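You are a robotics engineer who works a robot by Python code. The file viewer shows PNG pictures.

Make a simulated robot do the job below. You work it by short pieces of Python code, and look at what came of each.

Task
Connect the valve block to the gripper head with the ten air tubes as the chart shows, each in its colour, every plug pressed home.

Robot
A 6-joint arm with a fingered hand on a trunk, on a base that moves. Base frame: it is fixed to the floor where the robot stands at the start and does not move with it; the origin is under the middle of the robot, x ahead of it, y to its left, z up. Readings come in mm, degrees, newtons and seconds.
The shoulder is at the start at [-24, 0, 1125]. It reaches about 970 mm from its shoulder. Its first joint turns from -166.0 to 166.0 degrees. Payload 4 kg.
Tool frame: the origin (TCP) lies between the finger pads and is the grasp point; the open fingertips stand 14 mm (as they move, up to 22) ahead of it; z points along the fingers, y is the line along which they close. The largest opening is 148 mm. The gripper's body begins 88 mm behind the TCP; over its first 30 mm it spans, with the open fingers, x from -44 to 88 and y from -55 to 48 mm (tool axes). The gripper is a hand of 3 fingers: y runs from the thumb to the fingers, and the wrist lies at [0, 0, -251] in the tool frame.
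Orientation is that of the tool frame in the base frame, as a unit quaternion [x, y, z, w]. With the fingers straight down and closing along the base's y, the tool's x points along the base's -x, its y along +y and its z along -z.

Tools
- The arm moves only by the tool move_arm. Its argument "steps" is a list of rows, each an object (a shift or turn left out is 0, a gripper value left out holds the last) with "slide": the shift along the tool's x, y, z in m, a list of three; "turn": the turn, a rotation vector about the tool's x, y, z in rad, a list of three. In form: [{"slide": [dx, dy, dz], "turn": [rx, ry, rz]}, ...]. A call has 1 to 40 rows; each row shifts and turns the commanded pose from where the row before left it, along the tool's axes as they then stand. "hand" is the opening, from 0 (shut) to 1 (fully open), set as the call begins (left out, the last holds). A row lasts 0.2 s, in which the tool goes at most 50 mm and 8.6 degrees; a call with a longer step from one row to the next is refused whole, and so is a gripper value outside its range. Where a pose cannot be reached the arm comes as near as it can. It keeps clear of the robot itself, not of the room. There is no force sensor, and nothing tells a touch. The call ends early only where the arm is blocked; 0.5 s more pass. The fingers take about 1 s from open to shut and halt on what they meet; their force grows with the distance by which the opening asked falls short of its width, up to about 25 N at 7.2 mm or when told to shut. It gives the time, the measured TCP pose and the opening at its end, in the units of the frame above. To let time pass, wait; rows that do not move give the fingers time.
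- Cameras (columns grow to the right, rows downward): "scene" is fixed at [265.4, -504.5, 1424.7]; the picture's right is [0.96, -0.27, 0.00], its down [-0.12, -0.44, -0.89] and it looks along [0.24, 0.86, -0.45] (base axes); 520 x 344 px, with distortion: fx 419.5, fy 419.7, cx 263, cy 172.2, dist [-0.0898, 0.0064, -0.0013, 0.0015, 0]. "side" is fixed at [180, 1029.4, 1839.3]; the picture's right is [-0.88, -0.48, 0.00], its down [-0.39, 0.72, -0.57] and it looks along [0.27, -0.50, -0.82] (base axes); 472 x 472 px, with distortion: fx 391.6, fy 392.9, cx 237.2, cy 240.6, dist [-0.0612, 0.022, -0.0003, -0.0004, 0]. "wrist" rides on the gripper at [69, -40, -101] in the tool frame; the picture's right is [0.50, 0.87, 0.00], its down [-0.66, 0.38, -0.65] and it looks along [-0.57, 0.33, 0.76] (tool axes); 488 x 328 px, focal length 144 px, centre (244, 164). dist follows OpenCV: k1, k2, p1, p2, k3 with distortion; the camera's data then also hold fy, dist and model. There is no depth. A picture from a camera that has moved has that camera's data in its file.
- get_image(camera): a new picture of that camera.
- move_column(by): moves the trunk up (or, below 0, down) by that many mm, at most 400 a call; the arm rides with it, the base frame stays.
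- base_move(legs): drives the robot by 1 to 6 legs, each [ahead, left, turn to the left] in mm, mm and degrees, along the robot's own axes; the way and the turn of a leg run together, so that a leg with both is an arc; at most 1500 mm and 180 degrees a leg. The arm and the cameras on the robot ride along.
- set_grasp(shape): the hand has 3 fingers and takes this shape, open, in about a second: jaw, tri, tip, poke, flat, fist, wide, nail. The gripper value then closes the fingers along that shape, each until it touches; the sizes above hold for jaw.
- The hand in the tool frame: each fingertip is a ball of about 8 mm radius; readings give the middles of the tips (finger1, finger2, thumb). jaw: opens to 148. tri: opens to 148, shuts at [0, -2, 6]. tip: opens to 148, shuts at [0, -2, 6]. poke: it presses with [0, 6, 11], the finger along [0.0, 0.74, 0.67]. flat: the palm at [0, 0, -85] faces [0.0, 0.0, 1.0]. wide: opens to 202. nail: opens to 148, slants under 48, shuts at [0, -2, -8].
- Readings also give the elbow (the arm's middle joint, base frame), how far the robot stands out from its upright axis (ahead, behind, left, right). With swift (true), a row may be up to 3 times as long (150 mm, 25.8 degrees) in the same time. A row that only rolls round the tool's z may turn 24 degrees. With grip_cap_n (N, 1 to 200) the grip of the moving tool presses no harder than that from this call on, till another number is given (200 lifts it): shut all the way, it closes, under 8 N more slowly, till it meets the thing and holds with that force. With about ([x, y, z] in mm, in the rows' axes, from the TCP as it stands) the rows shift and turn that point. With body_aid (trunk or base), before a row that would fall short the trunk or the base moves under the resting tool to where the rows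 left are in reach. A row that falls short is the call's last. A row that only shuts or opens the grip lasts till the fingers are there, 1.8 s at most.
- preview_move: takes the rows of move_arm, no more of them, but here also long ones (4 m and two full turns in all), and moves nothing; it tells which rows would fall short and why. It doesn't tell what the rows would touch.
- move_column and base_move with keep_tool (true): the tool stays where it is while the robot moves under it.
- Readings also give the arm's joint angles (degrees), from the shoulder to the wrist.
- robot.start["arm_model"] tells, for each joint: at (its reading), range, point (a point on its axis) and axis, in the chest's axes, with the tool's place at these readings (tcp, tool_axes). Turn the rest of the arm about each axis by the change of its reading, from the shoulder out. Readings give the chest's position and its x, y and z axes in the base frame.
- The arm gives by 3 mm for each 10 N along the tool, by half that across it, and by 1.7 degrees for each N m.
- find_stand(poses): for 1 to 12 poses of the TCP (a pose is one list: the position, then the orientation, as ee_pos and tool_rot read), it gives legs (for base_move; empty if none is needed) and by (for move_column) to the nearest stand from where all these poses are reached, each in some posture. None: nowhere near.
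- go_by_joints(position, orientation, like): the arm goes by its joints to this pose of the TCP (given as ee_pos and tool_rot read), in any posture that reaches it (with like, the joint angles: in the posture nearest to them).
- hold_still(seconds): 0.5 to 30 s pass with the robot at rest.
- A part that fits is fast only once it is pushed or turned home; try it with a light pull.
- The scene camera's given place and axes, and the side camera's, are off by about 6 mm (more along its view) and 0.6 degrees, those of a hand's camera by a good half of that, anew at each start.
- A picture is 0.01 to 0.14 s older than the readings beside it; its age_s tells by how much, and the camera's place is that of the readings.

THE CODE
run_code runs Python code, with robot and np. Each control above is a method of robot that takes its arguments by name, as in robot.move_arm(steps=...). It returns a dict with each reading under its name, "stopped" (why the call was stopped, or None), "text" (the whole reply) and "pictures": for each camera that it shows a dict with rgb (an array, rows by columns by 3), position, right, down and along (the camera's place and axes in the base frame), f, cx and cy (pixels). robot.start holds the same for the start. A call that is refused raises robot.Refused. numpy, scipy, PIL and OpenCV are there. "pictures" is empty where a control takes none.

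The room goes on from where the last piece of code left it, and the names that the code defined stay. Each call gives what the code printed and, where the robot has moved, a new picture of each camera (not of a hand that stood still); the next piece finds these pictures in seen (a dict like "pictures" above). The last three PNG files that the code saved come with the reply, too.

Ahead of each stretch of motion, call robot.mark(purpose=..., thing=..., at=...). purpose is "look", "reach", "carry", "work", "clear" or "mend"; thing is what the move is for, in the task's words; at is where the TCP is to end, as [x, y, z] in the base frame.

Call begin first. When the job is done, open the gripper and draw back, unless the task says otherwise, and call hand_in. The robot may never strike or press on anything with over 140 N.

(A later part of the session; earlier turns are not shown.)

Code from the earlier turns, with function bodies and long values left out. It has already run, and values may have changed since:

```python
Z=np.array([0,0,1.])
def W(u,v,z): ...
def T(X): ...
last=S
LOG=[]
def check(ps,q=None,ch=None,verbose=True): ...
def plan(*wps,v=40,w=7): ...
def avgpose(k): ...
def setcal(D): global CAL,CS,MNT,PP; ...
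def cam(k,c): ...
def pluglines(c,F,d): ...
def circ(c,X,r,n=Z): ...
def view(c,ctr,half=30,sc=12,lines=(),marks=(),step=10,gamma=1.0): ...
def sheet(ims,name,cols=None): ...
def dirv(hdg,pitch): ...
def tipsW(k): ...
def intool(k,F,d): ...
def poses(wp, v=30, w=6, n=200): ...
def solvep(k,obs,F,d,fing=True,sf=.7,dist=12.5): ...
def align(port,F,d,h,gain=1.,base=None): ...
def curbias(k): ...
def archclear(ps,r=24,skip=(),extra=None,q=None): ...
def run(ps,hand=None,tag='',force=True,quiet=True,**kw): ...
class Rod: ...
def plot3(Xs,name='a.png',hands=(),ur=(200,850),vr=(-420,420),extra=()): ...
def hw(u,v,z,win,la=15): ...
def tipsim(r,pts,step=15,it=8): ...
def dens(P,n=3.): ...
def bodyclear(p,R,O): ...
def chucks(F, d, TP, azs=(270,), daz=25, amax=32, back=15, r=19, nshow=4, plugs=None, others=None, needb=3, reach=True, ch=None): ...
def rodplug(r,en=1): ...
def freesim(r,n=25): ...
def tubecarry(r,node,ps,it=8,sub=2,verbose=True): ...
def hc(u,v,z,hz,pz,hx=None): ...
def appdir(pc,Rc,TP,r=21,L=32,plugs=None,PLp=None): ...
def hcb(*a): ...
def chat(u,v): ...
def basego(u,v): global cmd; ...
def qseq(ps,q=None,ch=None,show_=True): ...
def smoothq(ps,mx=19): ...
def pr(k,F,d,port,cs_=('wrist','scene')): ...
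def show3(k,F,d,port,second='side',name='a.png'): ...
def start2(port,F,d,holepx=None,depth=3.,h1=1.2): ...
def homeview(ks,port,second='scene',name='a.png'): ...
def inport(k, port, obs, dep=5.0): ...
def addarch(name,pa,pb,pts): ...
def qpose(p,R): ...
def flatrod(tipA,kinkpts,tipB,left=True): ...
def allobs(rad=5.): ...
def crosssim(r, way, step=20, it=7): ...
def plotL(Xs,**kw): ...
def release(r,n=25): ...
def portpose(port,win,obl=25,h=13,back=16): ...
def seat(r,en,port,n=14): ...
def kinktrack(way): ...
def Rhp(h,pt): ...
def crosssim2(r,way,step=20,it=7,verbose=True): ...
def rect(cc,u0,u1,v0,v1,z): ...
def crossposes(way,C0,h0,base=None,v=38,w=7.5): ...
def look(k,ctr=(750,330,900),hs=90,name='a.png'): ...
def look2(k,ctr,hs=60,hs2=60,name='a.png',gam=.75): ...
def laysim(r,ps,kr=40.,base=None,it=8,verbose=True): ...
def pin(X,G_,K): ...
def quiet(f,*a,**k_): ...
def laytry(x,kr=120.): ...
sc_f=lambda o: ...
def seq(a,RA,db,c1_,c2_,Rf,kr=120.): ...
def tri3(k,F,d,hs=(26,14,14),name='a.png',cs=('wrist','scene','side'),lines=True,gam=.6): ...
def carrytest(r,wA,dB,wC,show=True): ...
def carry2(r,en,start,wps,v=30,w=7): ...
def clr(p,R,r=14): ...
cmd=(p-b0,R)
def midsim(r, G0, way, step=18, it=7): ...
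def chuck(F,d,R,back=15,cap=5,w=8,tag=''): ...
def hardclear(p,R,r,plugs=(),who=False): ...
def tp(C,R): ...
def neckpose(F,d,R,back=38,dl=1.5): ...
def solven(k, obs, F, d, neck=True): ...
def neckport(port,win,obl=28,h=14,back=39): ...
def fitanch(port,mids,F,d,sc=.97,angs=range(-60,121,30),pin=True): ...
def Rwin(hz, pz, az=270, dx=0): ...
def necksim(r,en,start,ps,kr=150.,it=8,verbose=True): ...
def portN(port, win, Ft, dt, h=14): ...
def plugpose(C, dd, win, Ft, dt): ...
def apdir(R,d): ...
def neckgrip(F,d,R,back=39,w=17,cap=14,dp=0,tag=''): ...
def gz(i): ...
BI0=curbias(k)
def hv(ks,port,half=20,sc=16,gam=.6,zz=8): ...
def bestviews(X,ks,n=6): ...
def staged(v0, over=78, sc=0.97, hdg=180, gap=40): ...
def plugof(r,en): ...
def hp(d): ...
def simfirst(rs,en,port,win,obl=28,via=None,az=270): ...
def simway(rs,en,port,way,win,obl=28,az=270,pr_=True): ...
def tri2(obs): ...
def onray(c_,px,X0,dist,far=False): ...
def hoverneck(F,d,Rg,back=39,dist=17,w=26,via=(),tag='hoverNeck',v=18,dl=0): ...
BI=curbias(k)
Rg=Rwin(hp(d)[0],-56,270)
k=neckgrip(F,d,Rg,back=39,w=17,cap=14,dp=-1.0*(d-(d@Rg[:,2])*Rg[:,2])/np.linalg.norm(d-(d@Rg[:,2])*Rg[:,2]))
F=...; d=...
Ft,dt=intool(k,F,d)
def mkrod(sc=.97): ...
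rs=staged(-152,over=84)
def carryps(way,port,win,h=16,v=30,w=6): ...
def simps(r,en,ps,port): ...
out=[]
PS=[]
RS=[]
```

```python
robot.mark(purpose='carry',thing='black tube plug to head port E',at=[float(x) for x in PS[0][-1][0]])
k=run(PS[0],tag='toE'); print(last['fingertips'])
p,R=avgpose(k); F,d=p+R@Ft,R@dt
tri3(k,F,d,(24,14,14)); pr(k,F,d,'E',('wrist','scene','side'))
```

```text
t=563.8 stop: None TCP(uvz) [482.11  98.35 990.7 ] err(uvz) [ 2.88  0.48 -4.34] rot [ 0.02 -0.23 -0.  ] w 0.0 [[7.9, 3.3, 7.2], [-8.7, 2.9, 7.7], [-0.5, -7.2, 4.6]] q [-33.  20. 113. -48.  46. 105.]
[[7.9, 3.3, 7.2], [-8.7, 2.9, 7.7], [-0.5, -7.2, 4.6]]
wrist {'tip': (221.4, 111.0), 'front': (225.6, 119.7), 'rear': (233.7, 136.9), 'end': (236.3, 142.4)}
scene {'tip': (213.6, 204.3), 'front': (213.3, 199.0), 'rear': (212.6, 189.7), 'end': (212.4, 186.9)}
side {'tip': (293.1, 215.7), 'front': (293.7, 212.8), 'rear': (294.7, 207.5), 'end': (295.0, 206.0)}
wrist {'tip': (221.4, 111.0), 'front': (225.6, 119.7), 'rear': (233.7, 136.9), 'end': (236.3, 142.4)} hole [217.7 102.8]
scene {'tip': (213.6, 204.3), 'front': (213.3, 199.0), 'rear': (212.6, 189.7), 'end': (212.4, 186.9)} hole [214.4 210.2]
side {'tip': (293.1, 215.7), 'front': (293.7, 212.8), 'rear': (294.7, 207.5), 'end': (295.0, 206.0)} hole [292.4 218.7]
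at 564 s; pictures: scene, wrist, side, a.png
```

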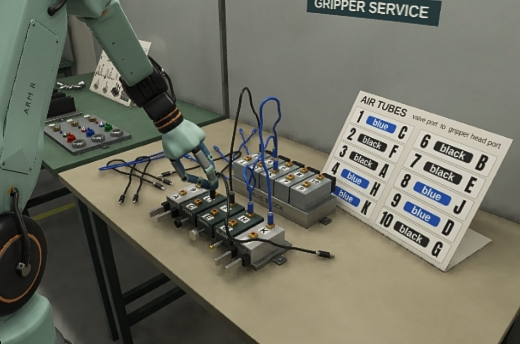

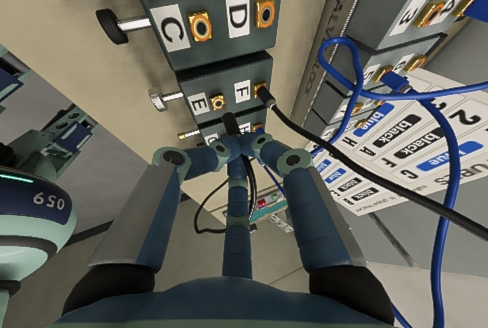

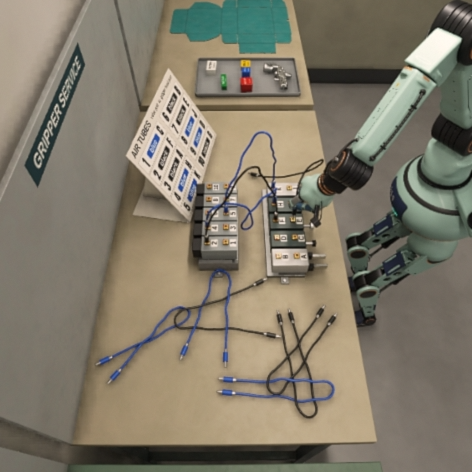

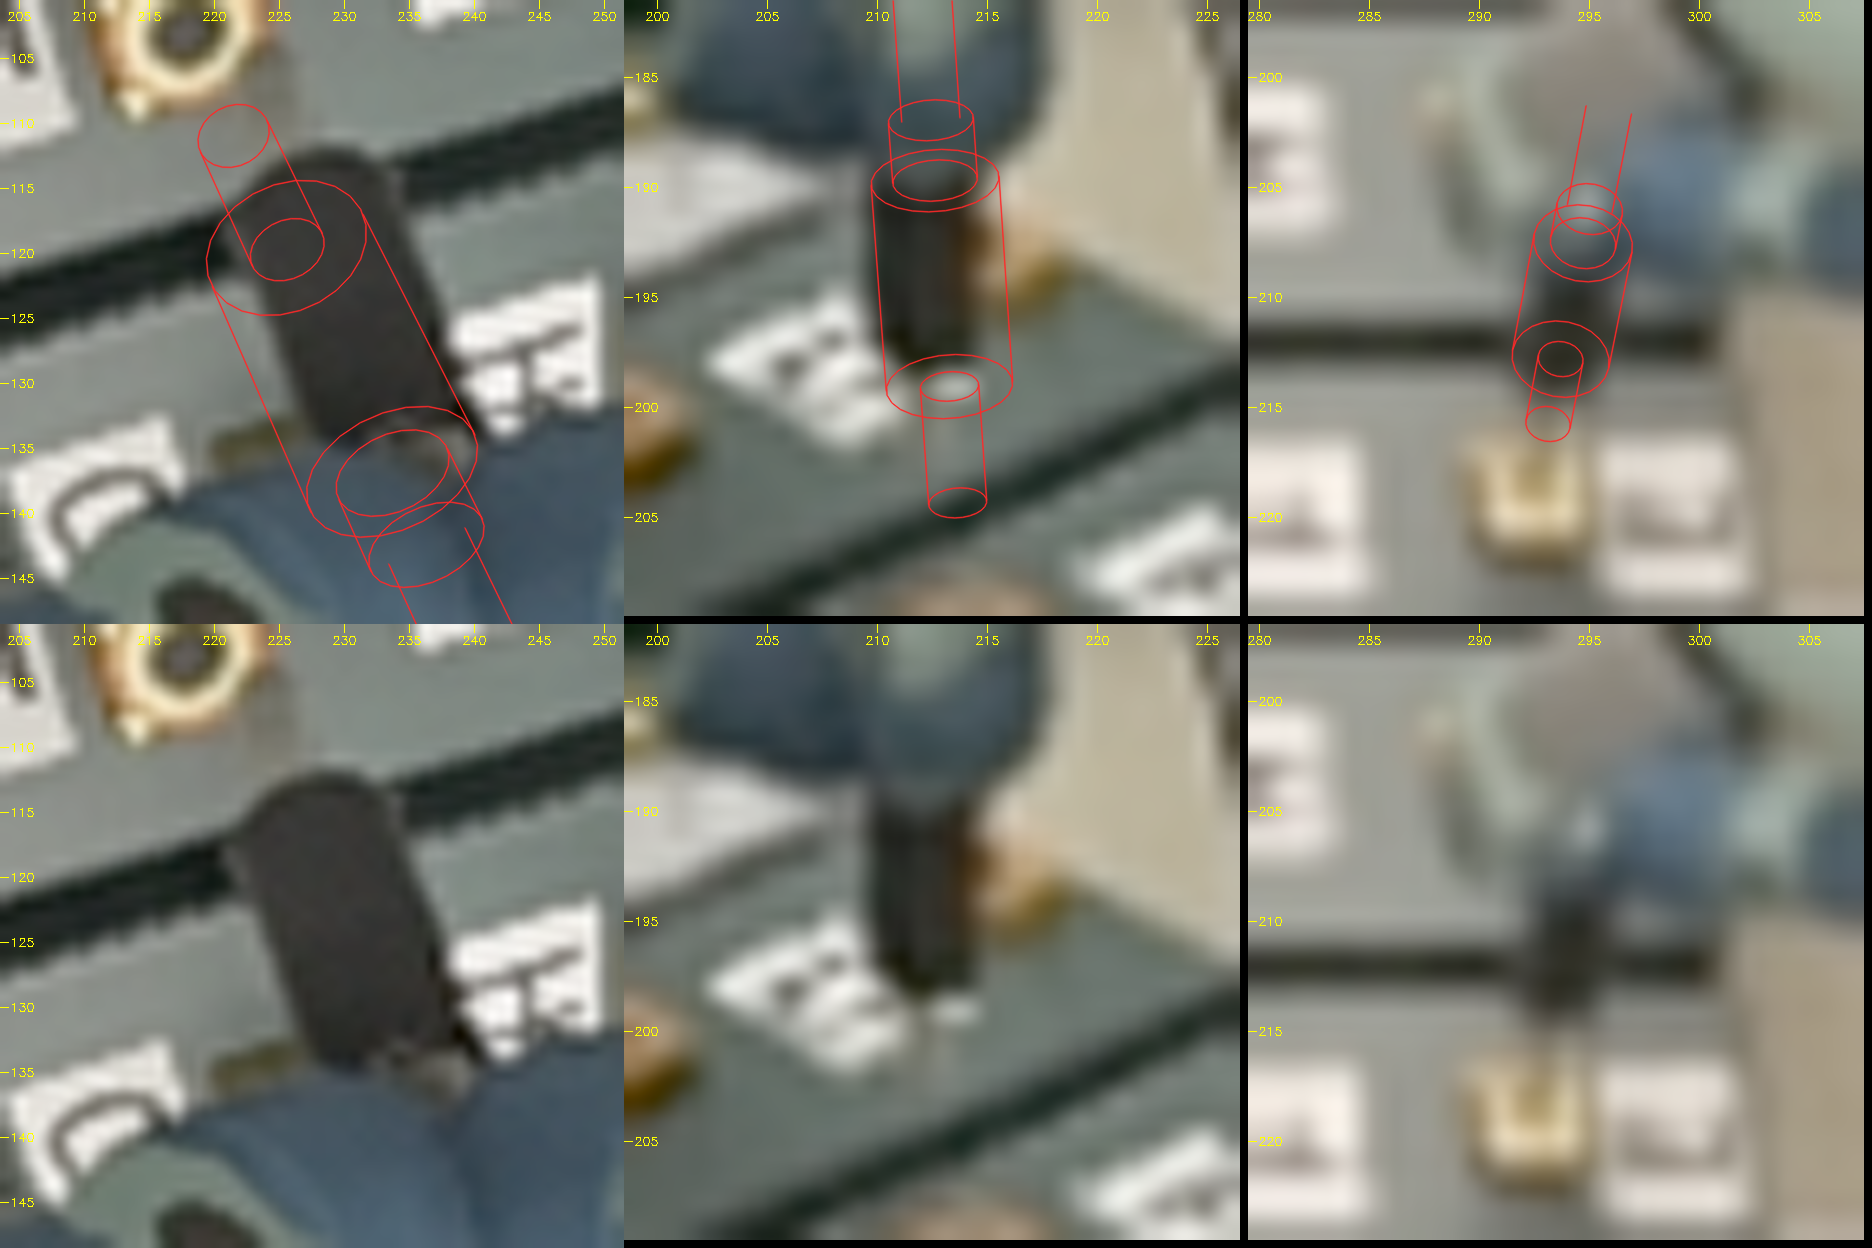

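```python
F,d=solven(k,[('wrist','tip',(223.7,108.2),.8),('wrist','front',(227.4,117.1)),('wrist','rear',(234.8,135.8),.8),('scene','front',(212.3,197.7),.3),('scene','rear',(212.0,188.5),.5),('scene','tip',(212.5,202.8),.6),('side','front',(293.2,212.8),.4),('side','fer',(294.6,206.5),.6)],F,d)
print(T(F+14*d)-T(PP['E']),T(d)); Ft,dt=intool(k,F,d)
def doalign(port,hole_px,h=2.2,gain=.85,extra=(0,0)):
    global F,d
    hs=cam(k,'wrist').onz(np.array(hole_px,float),PP[port][2]); print('hole',(T(hs)-T(PP[port])).round(1))
    p,R=align(port,F,d,h,gain); p=p+.7*(hs-PP[port])+W(extra[0],extra[1],0)
    robot.mark(purpose='work',thing='press the plug into port '+port,at=[float(x) for x in p-Z*18])
    kk=run(plan((p,R),v=7,w=2.5),tag='align'+port); p,R=avgpose(kk); F,d=p+R@Ft,R@dt
    print('tip',(T(F+14*d)-T(PP[port])).round(1),T(d).round(2)); mouth(kk,port); return kk
def mouth(kk,port,second='scene'):
    cc=cam(kk,'wrist'); L=pluglines(cc,F,d)+[(circ(cc,PP[port],3.2),(0,255,255))]; c0=cc.proj(F+4*d); c2=cam(kk,second); L2=pluglines(c2,F,d)+[(circ(c2,PP[port],3.2),(0,255,255))]
    sheet([view(cc,c0,14,22,L,gamma=.8,step=2),view(cc,c0,14,22,gamma=.8,step=2),view(c2,c2.proj(F+2*d),11,28,L2,gamma=.7,step=2)],'a.png',3); pr(kk,F,d,port,('wrist',second))
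k=doalign('E',(217.7,103.1))
```

```text
res [-0.7 -0.7 -0.6  0.6 -0.1  0.7  1.3 -0.7  0.3  0.1  0.9 -0.4  0.3  1.7  0.4  0.8 -0.2 -0.9 -0.1] back 40.3
[ 1.83  5.73 17.29] [ 0.04  0.06 -1.  ]
in tool F [  7.28 -19.31  41.27] d [ 0.15 -0.48  0.87] a' 60 az -73
hole [-0.1 -0.4  0. ]
t=565.3 stop: None TCP(uvz) [483.06  96.78 976.1 ] err(uvz) [ 3.41  1.45 -4.23] rot [-0.06  0.15 -0.1 ] w 0.0 [[7.9, 3.3, 7.2], [-7.5, 3.1, 7.8], [-0.5, -7.2, 4.6]] q [-34.  23. 111. -48.  49. 104.]
tip [ 0.3 -0.1  2.9] [ 0.    0.01 -1.  ]
wrist {'tip': (223.2, 107.7), 'front': (227.1, 117.4), 'rear': (234.7, 136.3), 'end': (237.2, 142.3)} hole [222.1 105.8]
scene {'tip': (214.5, 209.1), 'front': (214.1, 203.9), 'rear': (213.5, 194.7), 'end': (213.4, 192.0)} hole [214.4 210.2]
at 565 s; pictures: scene, wrist, side, a.png
```

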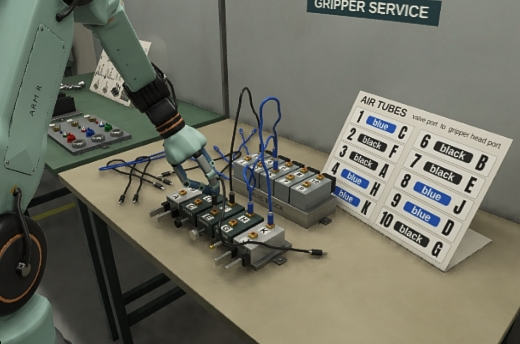

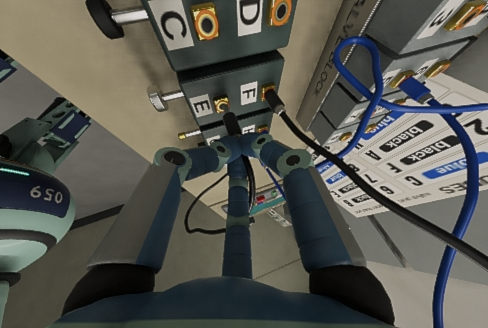

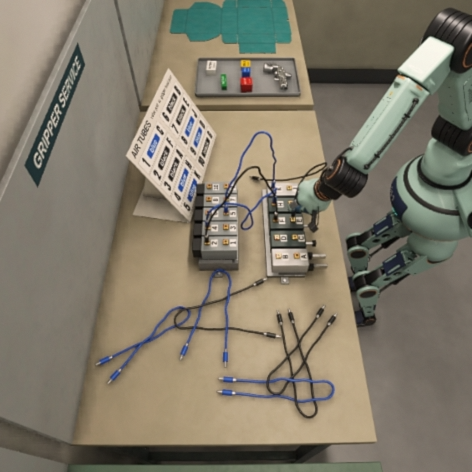

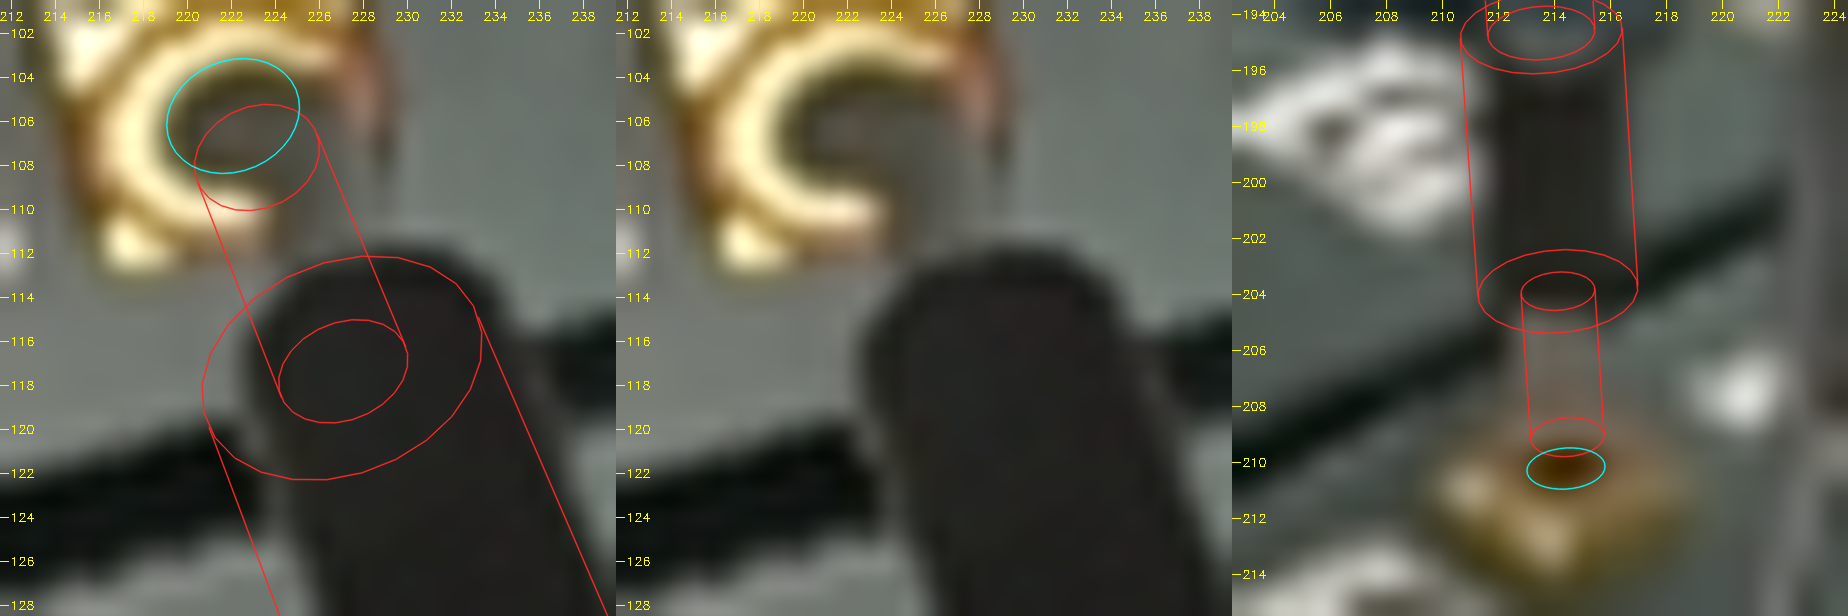

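```python
def enter(port,obs,hole_px,depth=5.,bias=(0,0)):
    global F,d,Ft,dt,BI0
    F,d=solven(k,obs,F,d); Ft,dt=intool(k,F,d); hs=cam(k,'wrist').onz(np.array(hole_px,float),PP[port][2]); tgt=PP[port]+.8*(hs-PP[port])
    e=F+14*d; off=(tgt-e)*[1,1,0]+W(bias[0],bias[1],0); h=e[2]-PP[port][2]; print('hole',(T(hs)-T(PP[port])).round(1),'shift',T(off).round(1),'h %.1f'%h,T(d).round(2))
    BI0=curbias(k); p,R=cmd; p=p+off; n=int(np.ceil((h+depth)/2.2))
    kk=run([(p,R)]+[(p-Z*t,R) for t in np.linspace(0,h+depth,n+1)[1:]],tag='in'+port); print('give',T(curbias(kk)-BI0).round(1)); hv([k,kk],port,sc=22); return kk
k=enter('E',[('wrist','tip',(224.9,106.9),.8),('wrist','front',(228.5,116.6),.3),('wrist','rear',(235.3,135.6),1.2),('scene','front',(214.0,203.7),.3),('scene','tip',(214.2,208.9),.5),('scene','rear',(213.7,194.5),.6)],(221.9,106.2))
```

```text
res [-0.4 -0.5 -0.8 -0.1  0.1  0.5  1.1 -0.7  1.  -0.6 -0.   0.  -0.2 -0.6 -0. ] back 40.2
in tool F [  8.63 -18.69  41.23] d [ 0.18 -0.47  0.86] a' 60 az -69
hole [-0.3 -0.4  0. ] shift [-2.2 -1.4  0. ] h 3.1 [ 0.03  0.03 -1.  ]
t=567.7 stop: None TCP(uvz) [482.17  96.02 971.4 ] err(uvz) [ 4.7   2.1  -0.86] rot [-0.12 -0.15 -0.23] w 0.0 [[7.7, 3.6, 6.5], [-7.5, 3.1, 7.8], [0.8, -5.5, 5.6]] q [-34.  23. 111. -48.  48. 105.]
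give [0.9 0.3 3. ]
at 568 s; pictures: scene, wrist, side, a.png
```

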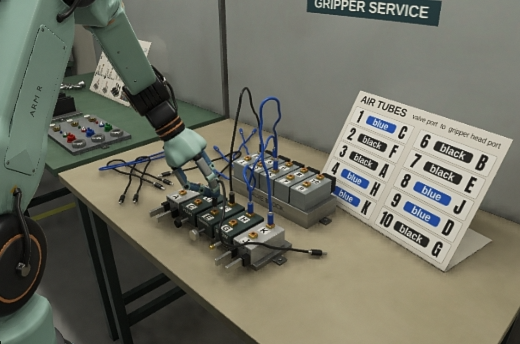

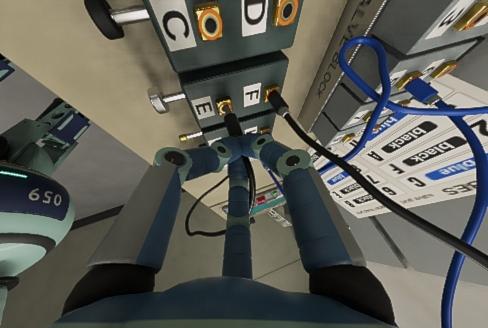

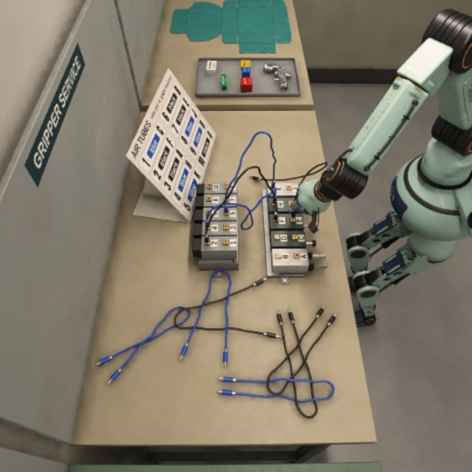

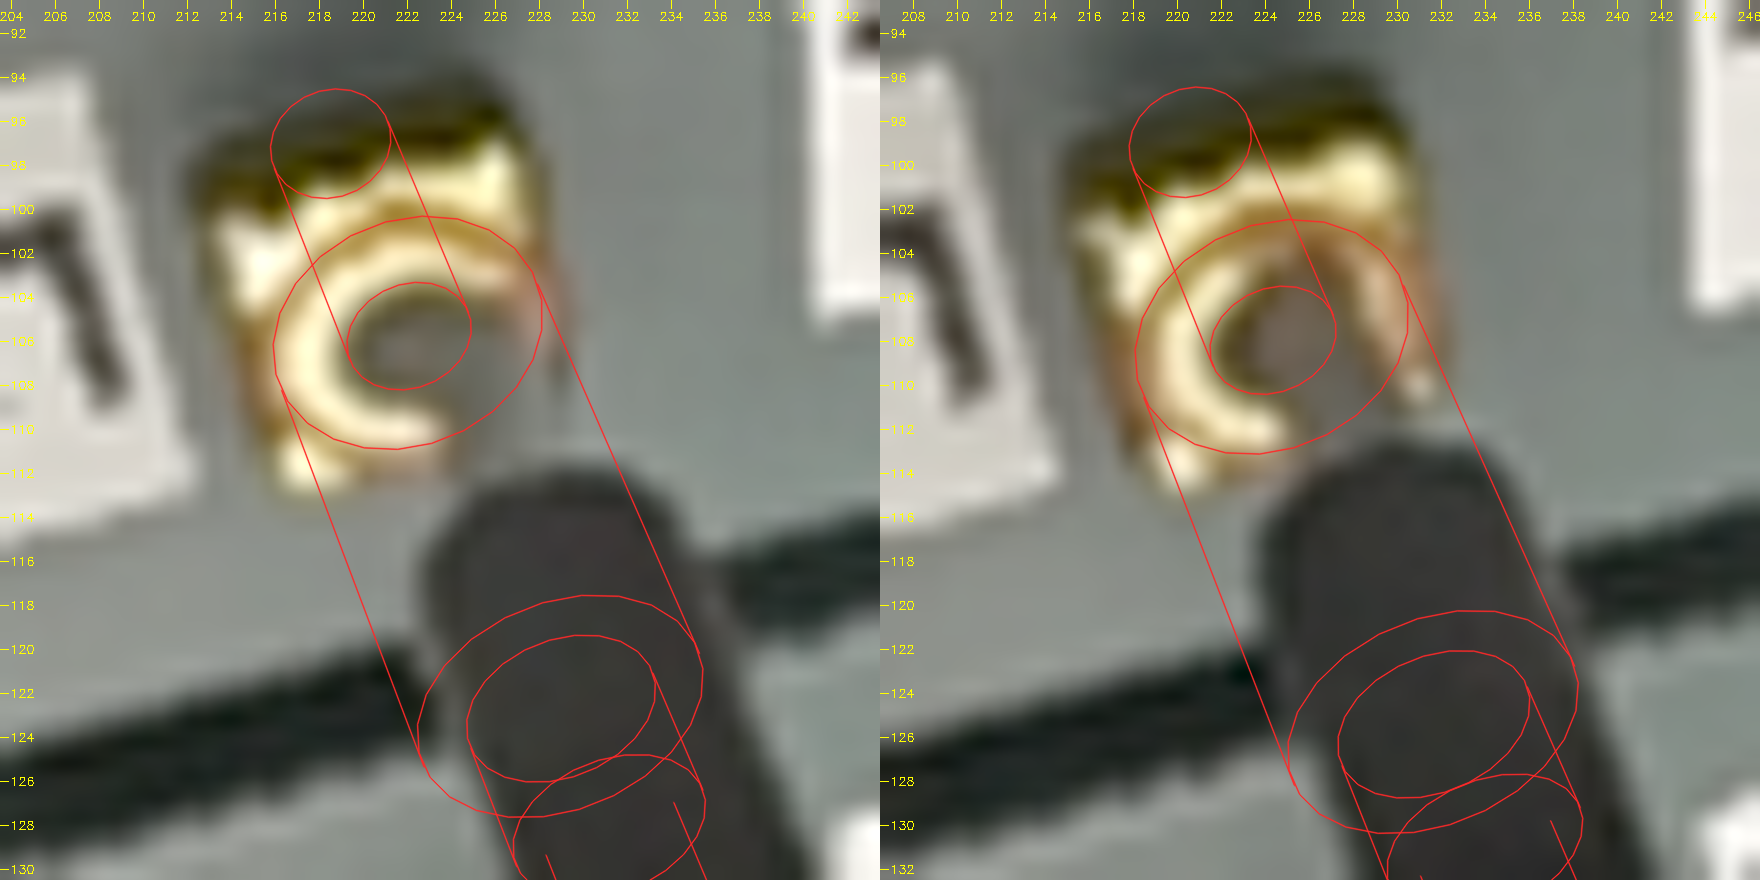

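```python
def rimfix(port,tip_px,hole_px,give,gain=1.,depth=4.5):
    cc=cam(k,'wrist'); z0=PP[port][2]; off=(cc.onz(np.array(hole_px,float),z0)-cc.onz(np.array(tip_px,float),z0))*gain; print('shift',T(off).round(1))
    p,R=cmd; up=give*1.5+.8; robot.mark(purpose='mend',thing='shift the plug tip from the rim into port '+port,at=[float(x) for x in p+off])
    kk=run([(p+Z*up,R),(p+Z*up+off,R),(p+Z*up+off,R)]+[(p+off+Z*(up-t),R) for t in np.linspace(0,depth+.8,4)[1:]],tag='rim'+port); print('give',T(curbias(kk)-BI0).round(1),last['fingertips']); hv([k,kk],port,sc=22); return kk
cc=cam(k,'wrist'); z0=PP['E'][2]
for px,dz in (((224.4,108.2),0),((225.8,106.8),0),((229.8,117.3),14)): print((T(cc.onz(np.array(px),z0+dz))-T(PP['E'])).round(1))
c2=cam(k,'scene'); sheet([view(c2,c2.proj(PP['E']+Z*10),11,40,pluglines(c2,PP['E']+Z*14,-Z),gamma=.7,step=2),view(cam(k,'side'),cam(k,'side').proj(PP['E']+Z*10),11,40,pluglines(cam(k,'side'),PP['E']+Z*14,-Z),gamma=.7,step=2)],'b.png',2)
```

```text
[ 0.  -0.3  0. ]
[1.7 1.  0. ]
[ 1.4  0.1 14. ]
at 568 s; pictures: b.png
```

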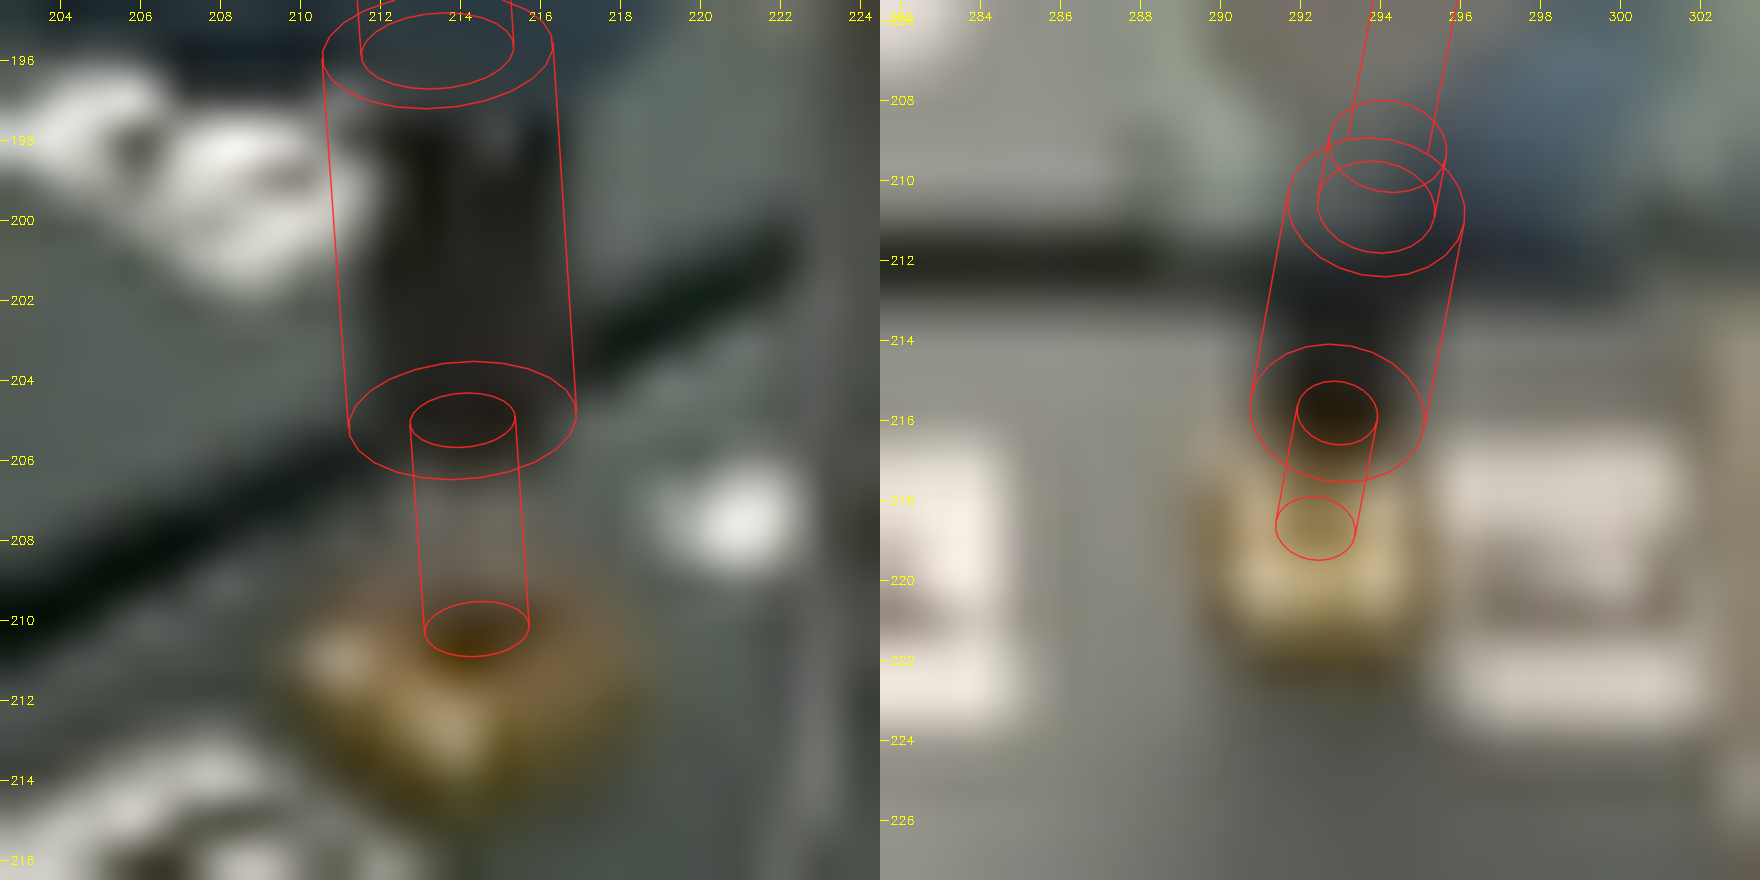

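```python
k=rimfix('E',(225.8,107.1),(224.4,108.2),3.0)
```

```text
shift [-1.6 -0.9  0. ]
t=569.1 stop: None TCP(uvz) [480.74  94.07 969.  ] err(uvz) [ 4.87  1.03 -3.26] rot [-0.04  0.01 -0.16] w 0.0 [[7.7, 3.6, 6.5], [-7.5, 3.1, 7.8], [0.8, -5.5, 5.6]] q [-33.  23. 112. -49.  48. 105.]
give [ 0.9 -0.5  1. ] [[7.7, 3.6, 6.5], [-7.5, 3.1, 7.8], [0.8, -5.5, 5.6]]
at 569 s; pictures: scene, wrist, side, a.png
```

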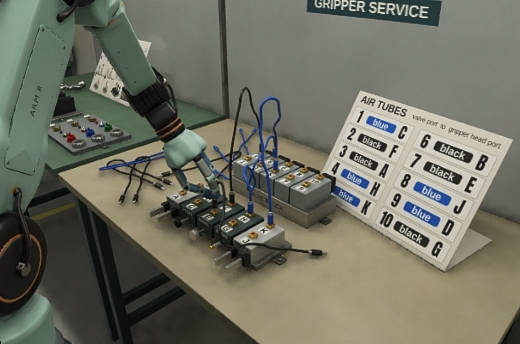

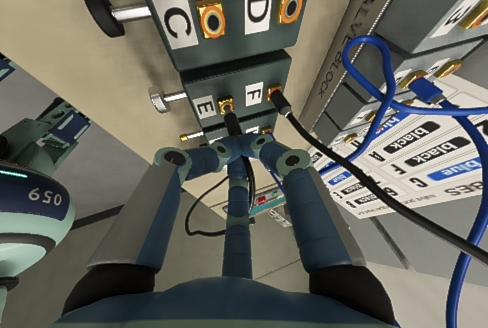

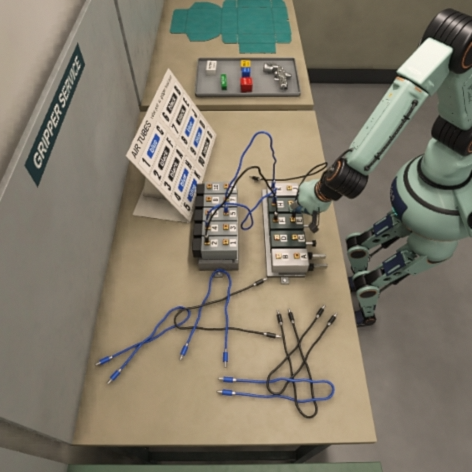

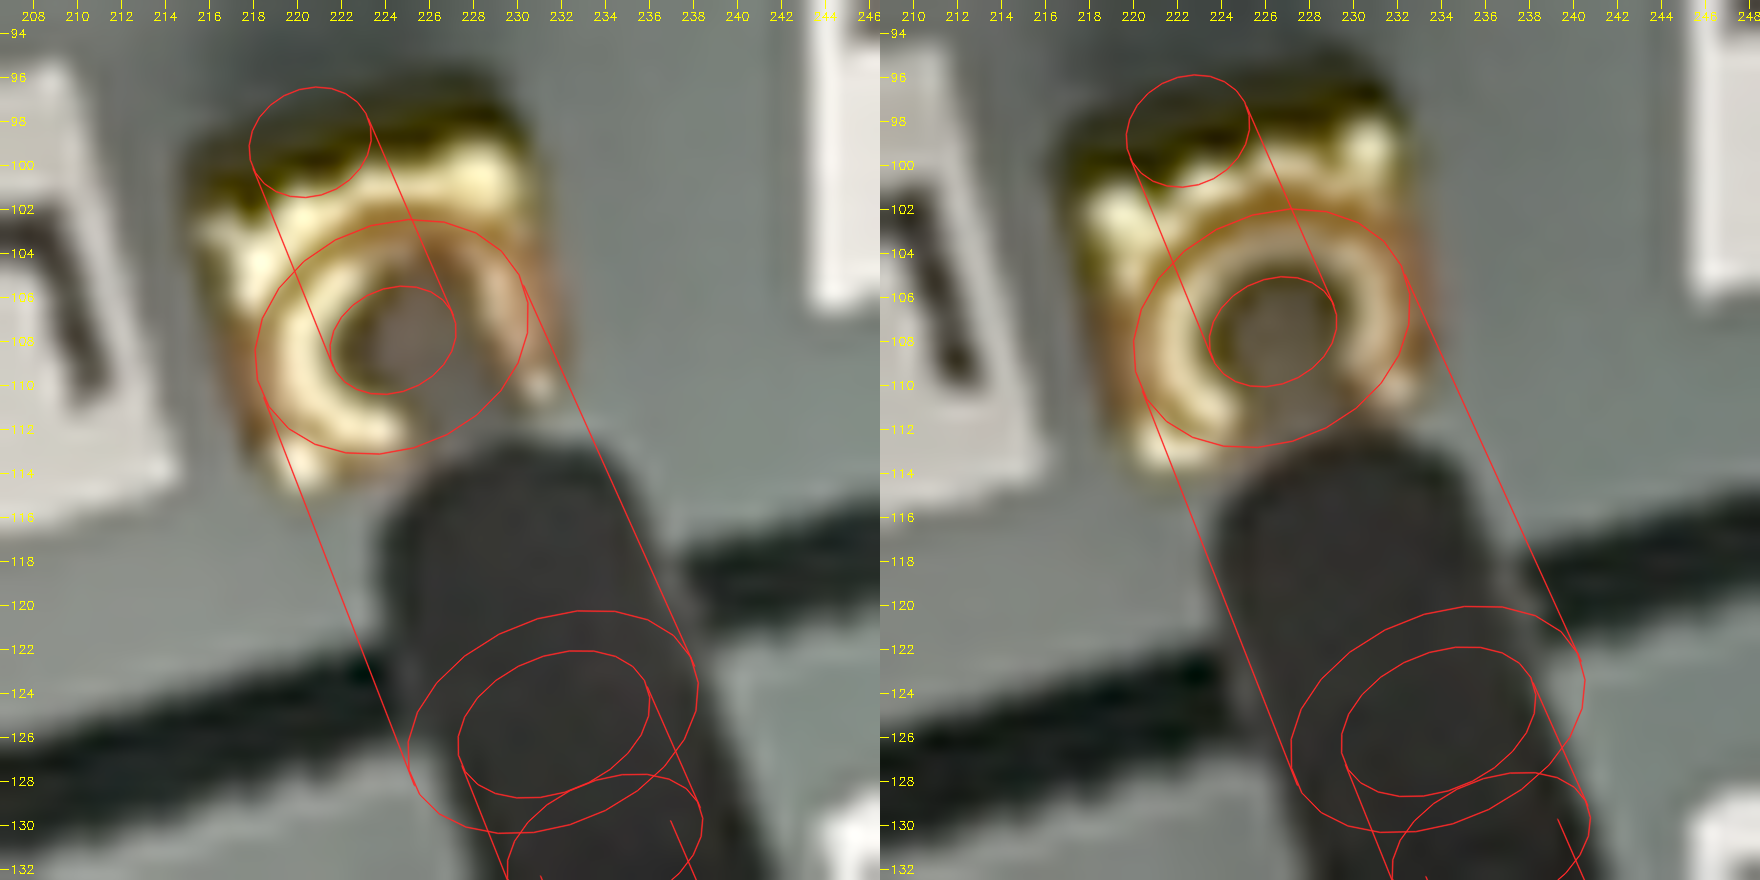

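```python
def push(port,depth,cap=18,lat=(0,0),hold=False):
    p,R=cmd; n=int(np.ceil(depth/2.7)); robot.mark(purpose='work',thing='press the plug into port '+port,at=[float(x) for x in p-Z*depth])
    kk=run([(p-Z*t+W(lat[0],lat[1],0)*t/depth,R) for t in list(np.linspace(0,depth,n+1)[1:])+[depth]*hold],tag='push'+port,grip_cap_n=cap); print('give',T(curbias(kk)-BI0).round(1),last['fingertips']); hv([k,kk],port,sc=22); return kk
k=push('E',11,lat=(.3,0))
```

```text
t=570.3 stop: None TCP(uvz) [479.35  95.88 963.2 ] err(uvz) [3.18 2.84 1.94] rot [-0.05 -0.37 -0.25] w 0.0 [[5.9, 2.8, 7.2], [-7.5, 3.9, 6.7], [0.0, -4.8, 4.4]] q [-34.  24. 112. -50.  47. 107.]
give [-0.1  1.1  5.9] [[5.9, 2.8, 7.2], [-7.5, 3.9, 6.7], [0.0, -4.8, 4.4]]
at 570 s; pictures: scene, wrist, side, a.png
```

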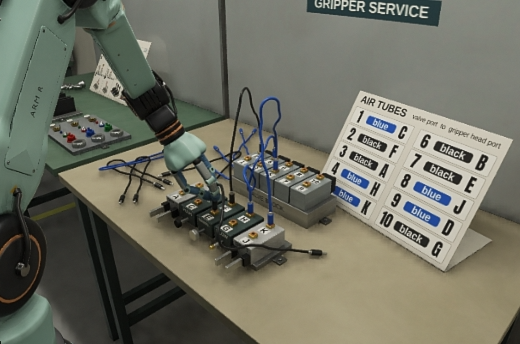

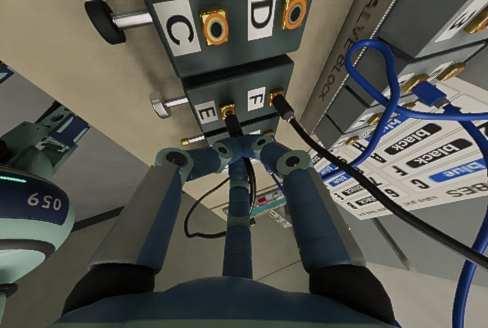

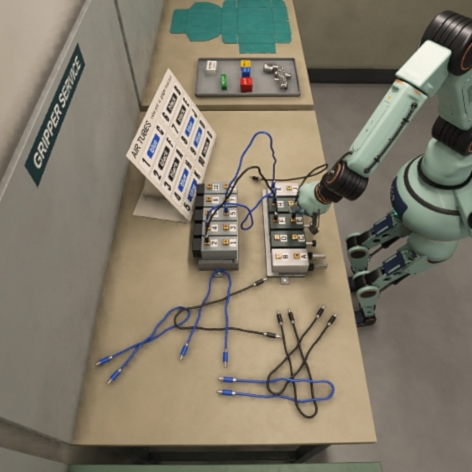

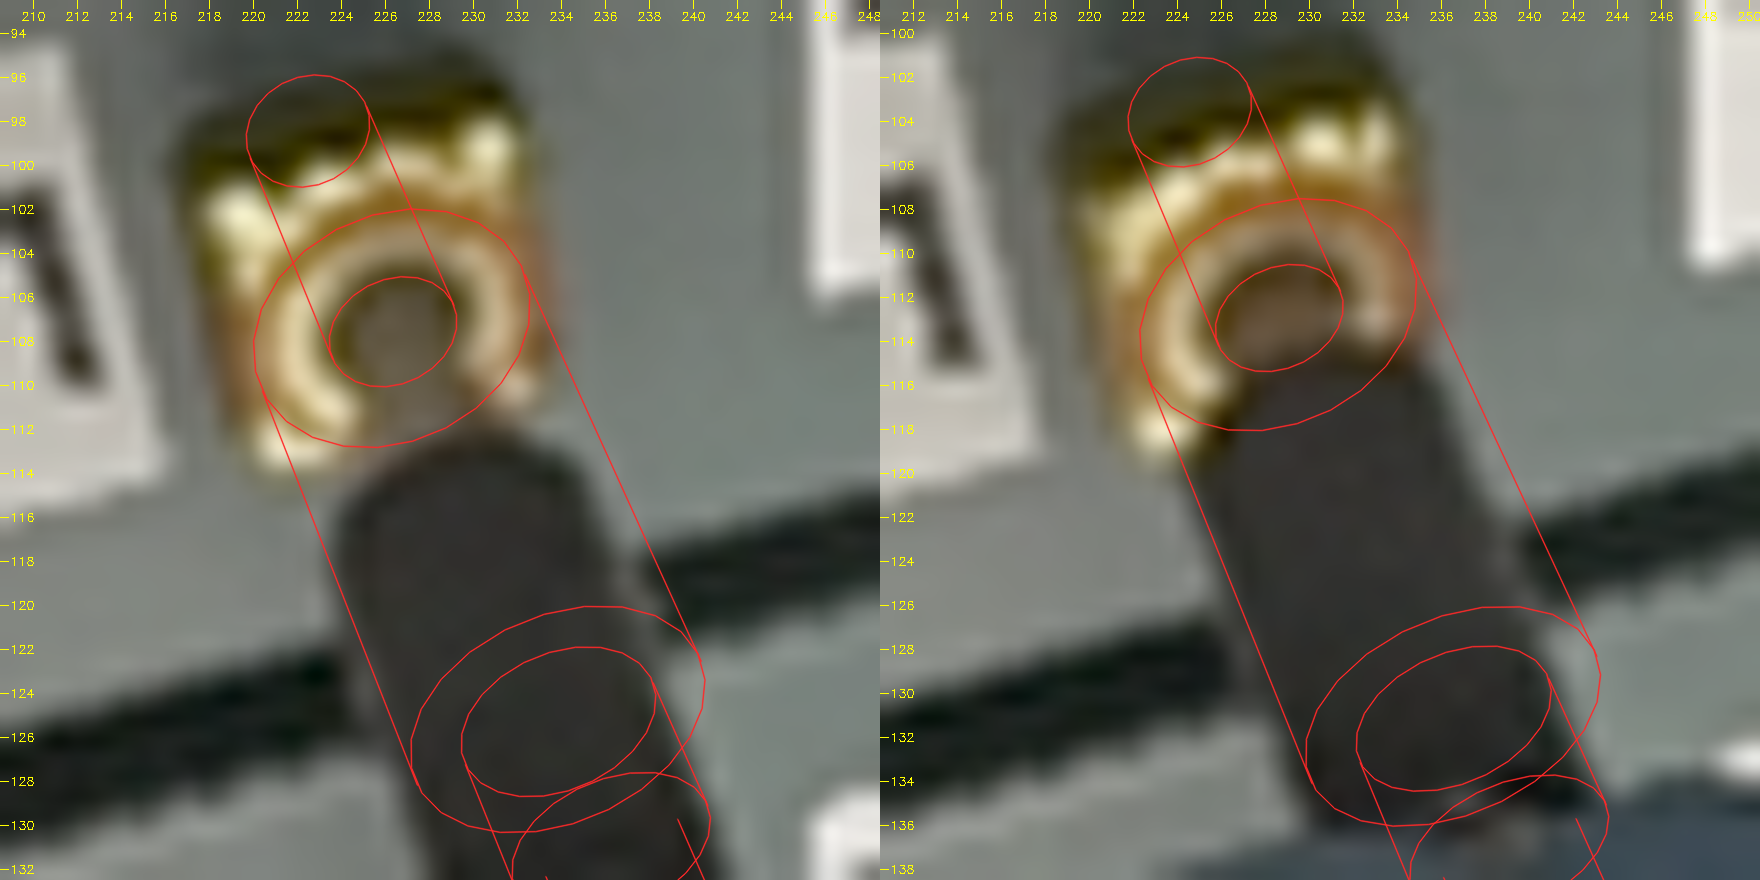

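```python
def lean(kk,port,dep,hs=(22,12,12)):
    F_=PP[port]+Z*(14-dep); ims=[]
    for c_,h_ in zip(('wrist','scene','side'),hs):
        cc=cam(kk,c_); ims.append(view(cc,cc.proj(F_+Z*10),h_,640//(2*h_),pluglines(cc,F_,-Z),gamma=.55,step=2 if c_!='wrist' else 5))
    sheet(ims,'a.png',3); print('tips centre off the port axis',(T(tipsW(kk).mean(0))-T(PP[port])).round(1)); pr(kk,F_,-Z,port,('wrist','scene','side'))
lean(k,'E',4.5)
for i in (k-3,k-2,k-1,238,210): print(LOG[i]['tag'],(T(tipsW(i).mean(0))-T(PP['E' if i>250 else '2' if i>230 else 'F'])).round(1))
```

```text
tips centre off the port axis [-4.  -3.5 44.9]
wrist {'tip': (227.3, 109.9), 'front': (231.6, 119.8), 'rear': (240.0, 139.2), 'end': (242.7, 145.3)} hole [228.6 113. ]
scene {'tip': (214.5, 211.9), 'front': (214.2, 206.7), 'rear': (213.5, 197.5), 'end': (213.4, 194.8)} hole [214.4 210.2]
side {'tip': (292.2, 219.6), 'front': (292.7, 216.7), 'rear': (293.7, 211.6), 'end': (294.0, 210.1)} hole [292.4 218.7]
alignE [-0.7 -1.6 57.2]
inE [-1.3 -2.8 52.3]
rimE [-2.9 -4.5 50.2]
press2b [ 2.5  2.8 40.9]
pressF [-0.1 -0.6 38.4]
at 570 s; pictures: a.png
```

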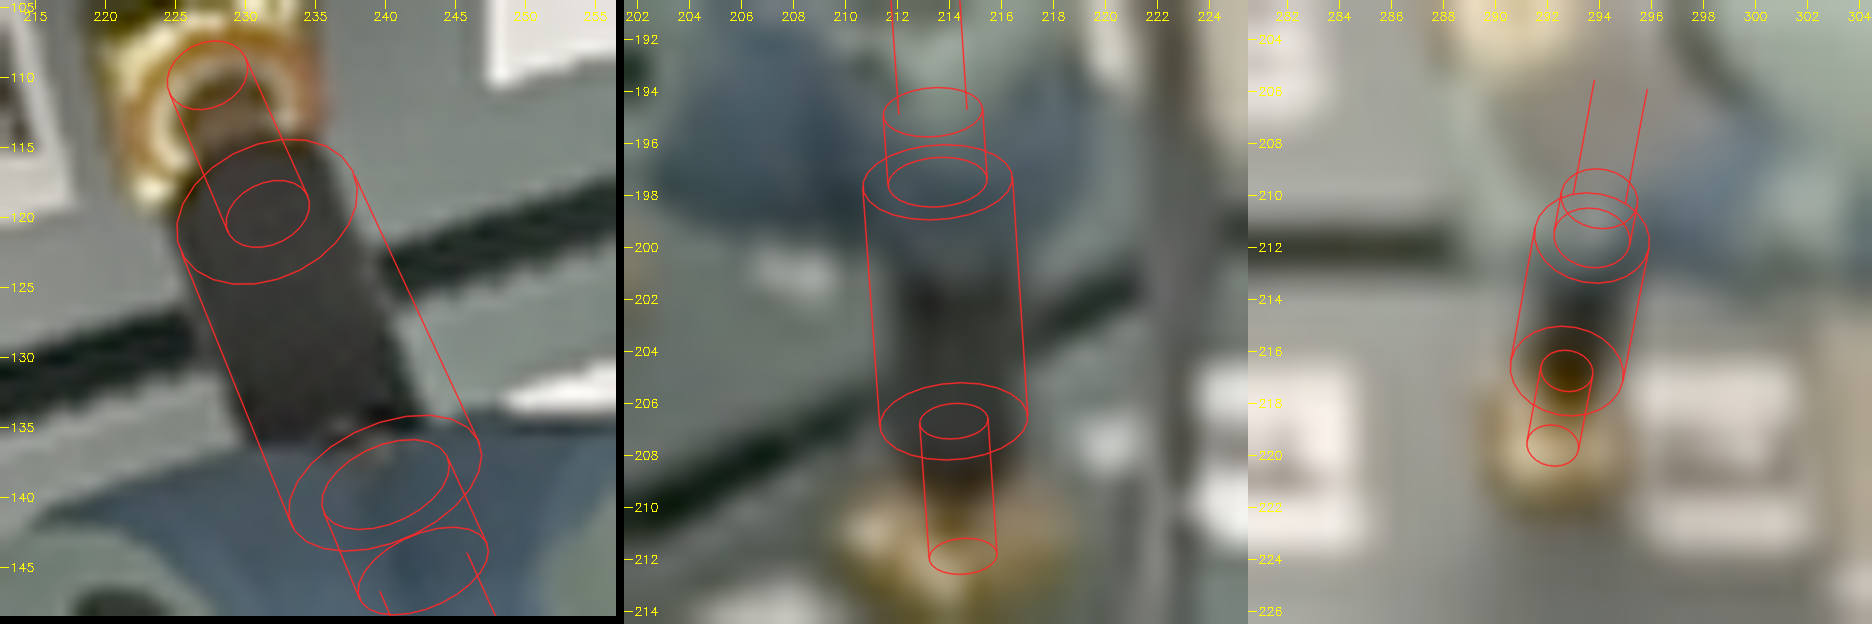

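```python
def push(port,depth,cap=18,gain=1.,hold=False,extra=(0,0)):
    p,R=cmd; off=(PP[port]-tipsW(k).mean(0))*[1,1,0]*gain+W(extra[0],extra[1],0); n=max(2,int(np.ceil(depth/2.7))); robot.mark(purpose='work',thing='press the plug into port '+port,at=[float(x) for x in p-Z*depth])
    ts=list(np.linspace(0,1,n+1)[1:])+[1]*hold
    kk=run([(p-Z*depth*t+off*min(1,t*n/2),R) for t in ts],tag='push'+port,grip_cap_n=cap); print('give',T(curbias(kk)-BI0).round(1),last['fingertips'],'tips',(T(tipsW(kk).mean(0))-T(PP[port])).round(1)); hv([k,kk],port,sc=22); return kk
k=push('E',4,gain=1.0)
```

```text
t=571.1 stop: None TCP(uvz) [483.34  99.72 958.3 ] err(uvz) [3.16 3.21 1.04] rot [-0.12 -0.12 -0.15] w 0.0 [[6.2, 3.0, 6.2], [-7.5, 3.9, 6.7], [0.0, -4.8, 4.4]] q [-34.  25. 111. -50.  47. 107.]
give [-0.8  1.6  4.1] [[6.2, 3.0, 6.2], [-7.5, 3.9, 6.7], [0.0, -4.8, 4.4]] tips [-0.8  0.6 39.4]
at 571 s; pictures: scene, wrist, side, a.png
```

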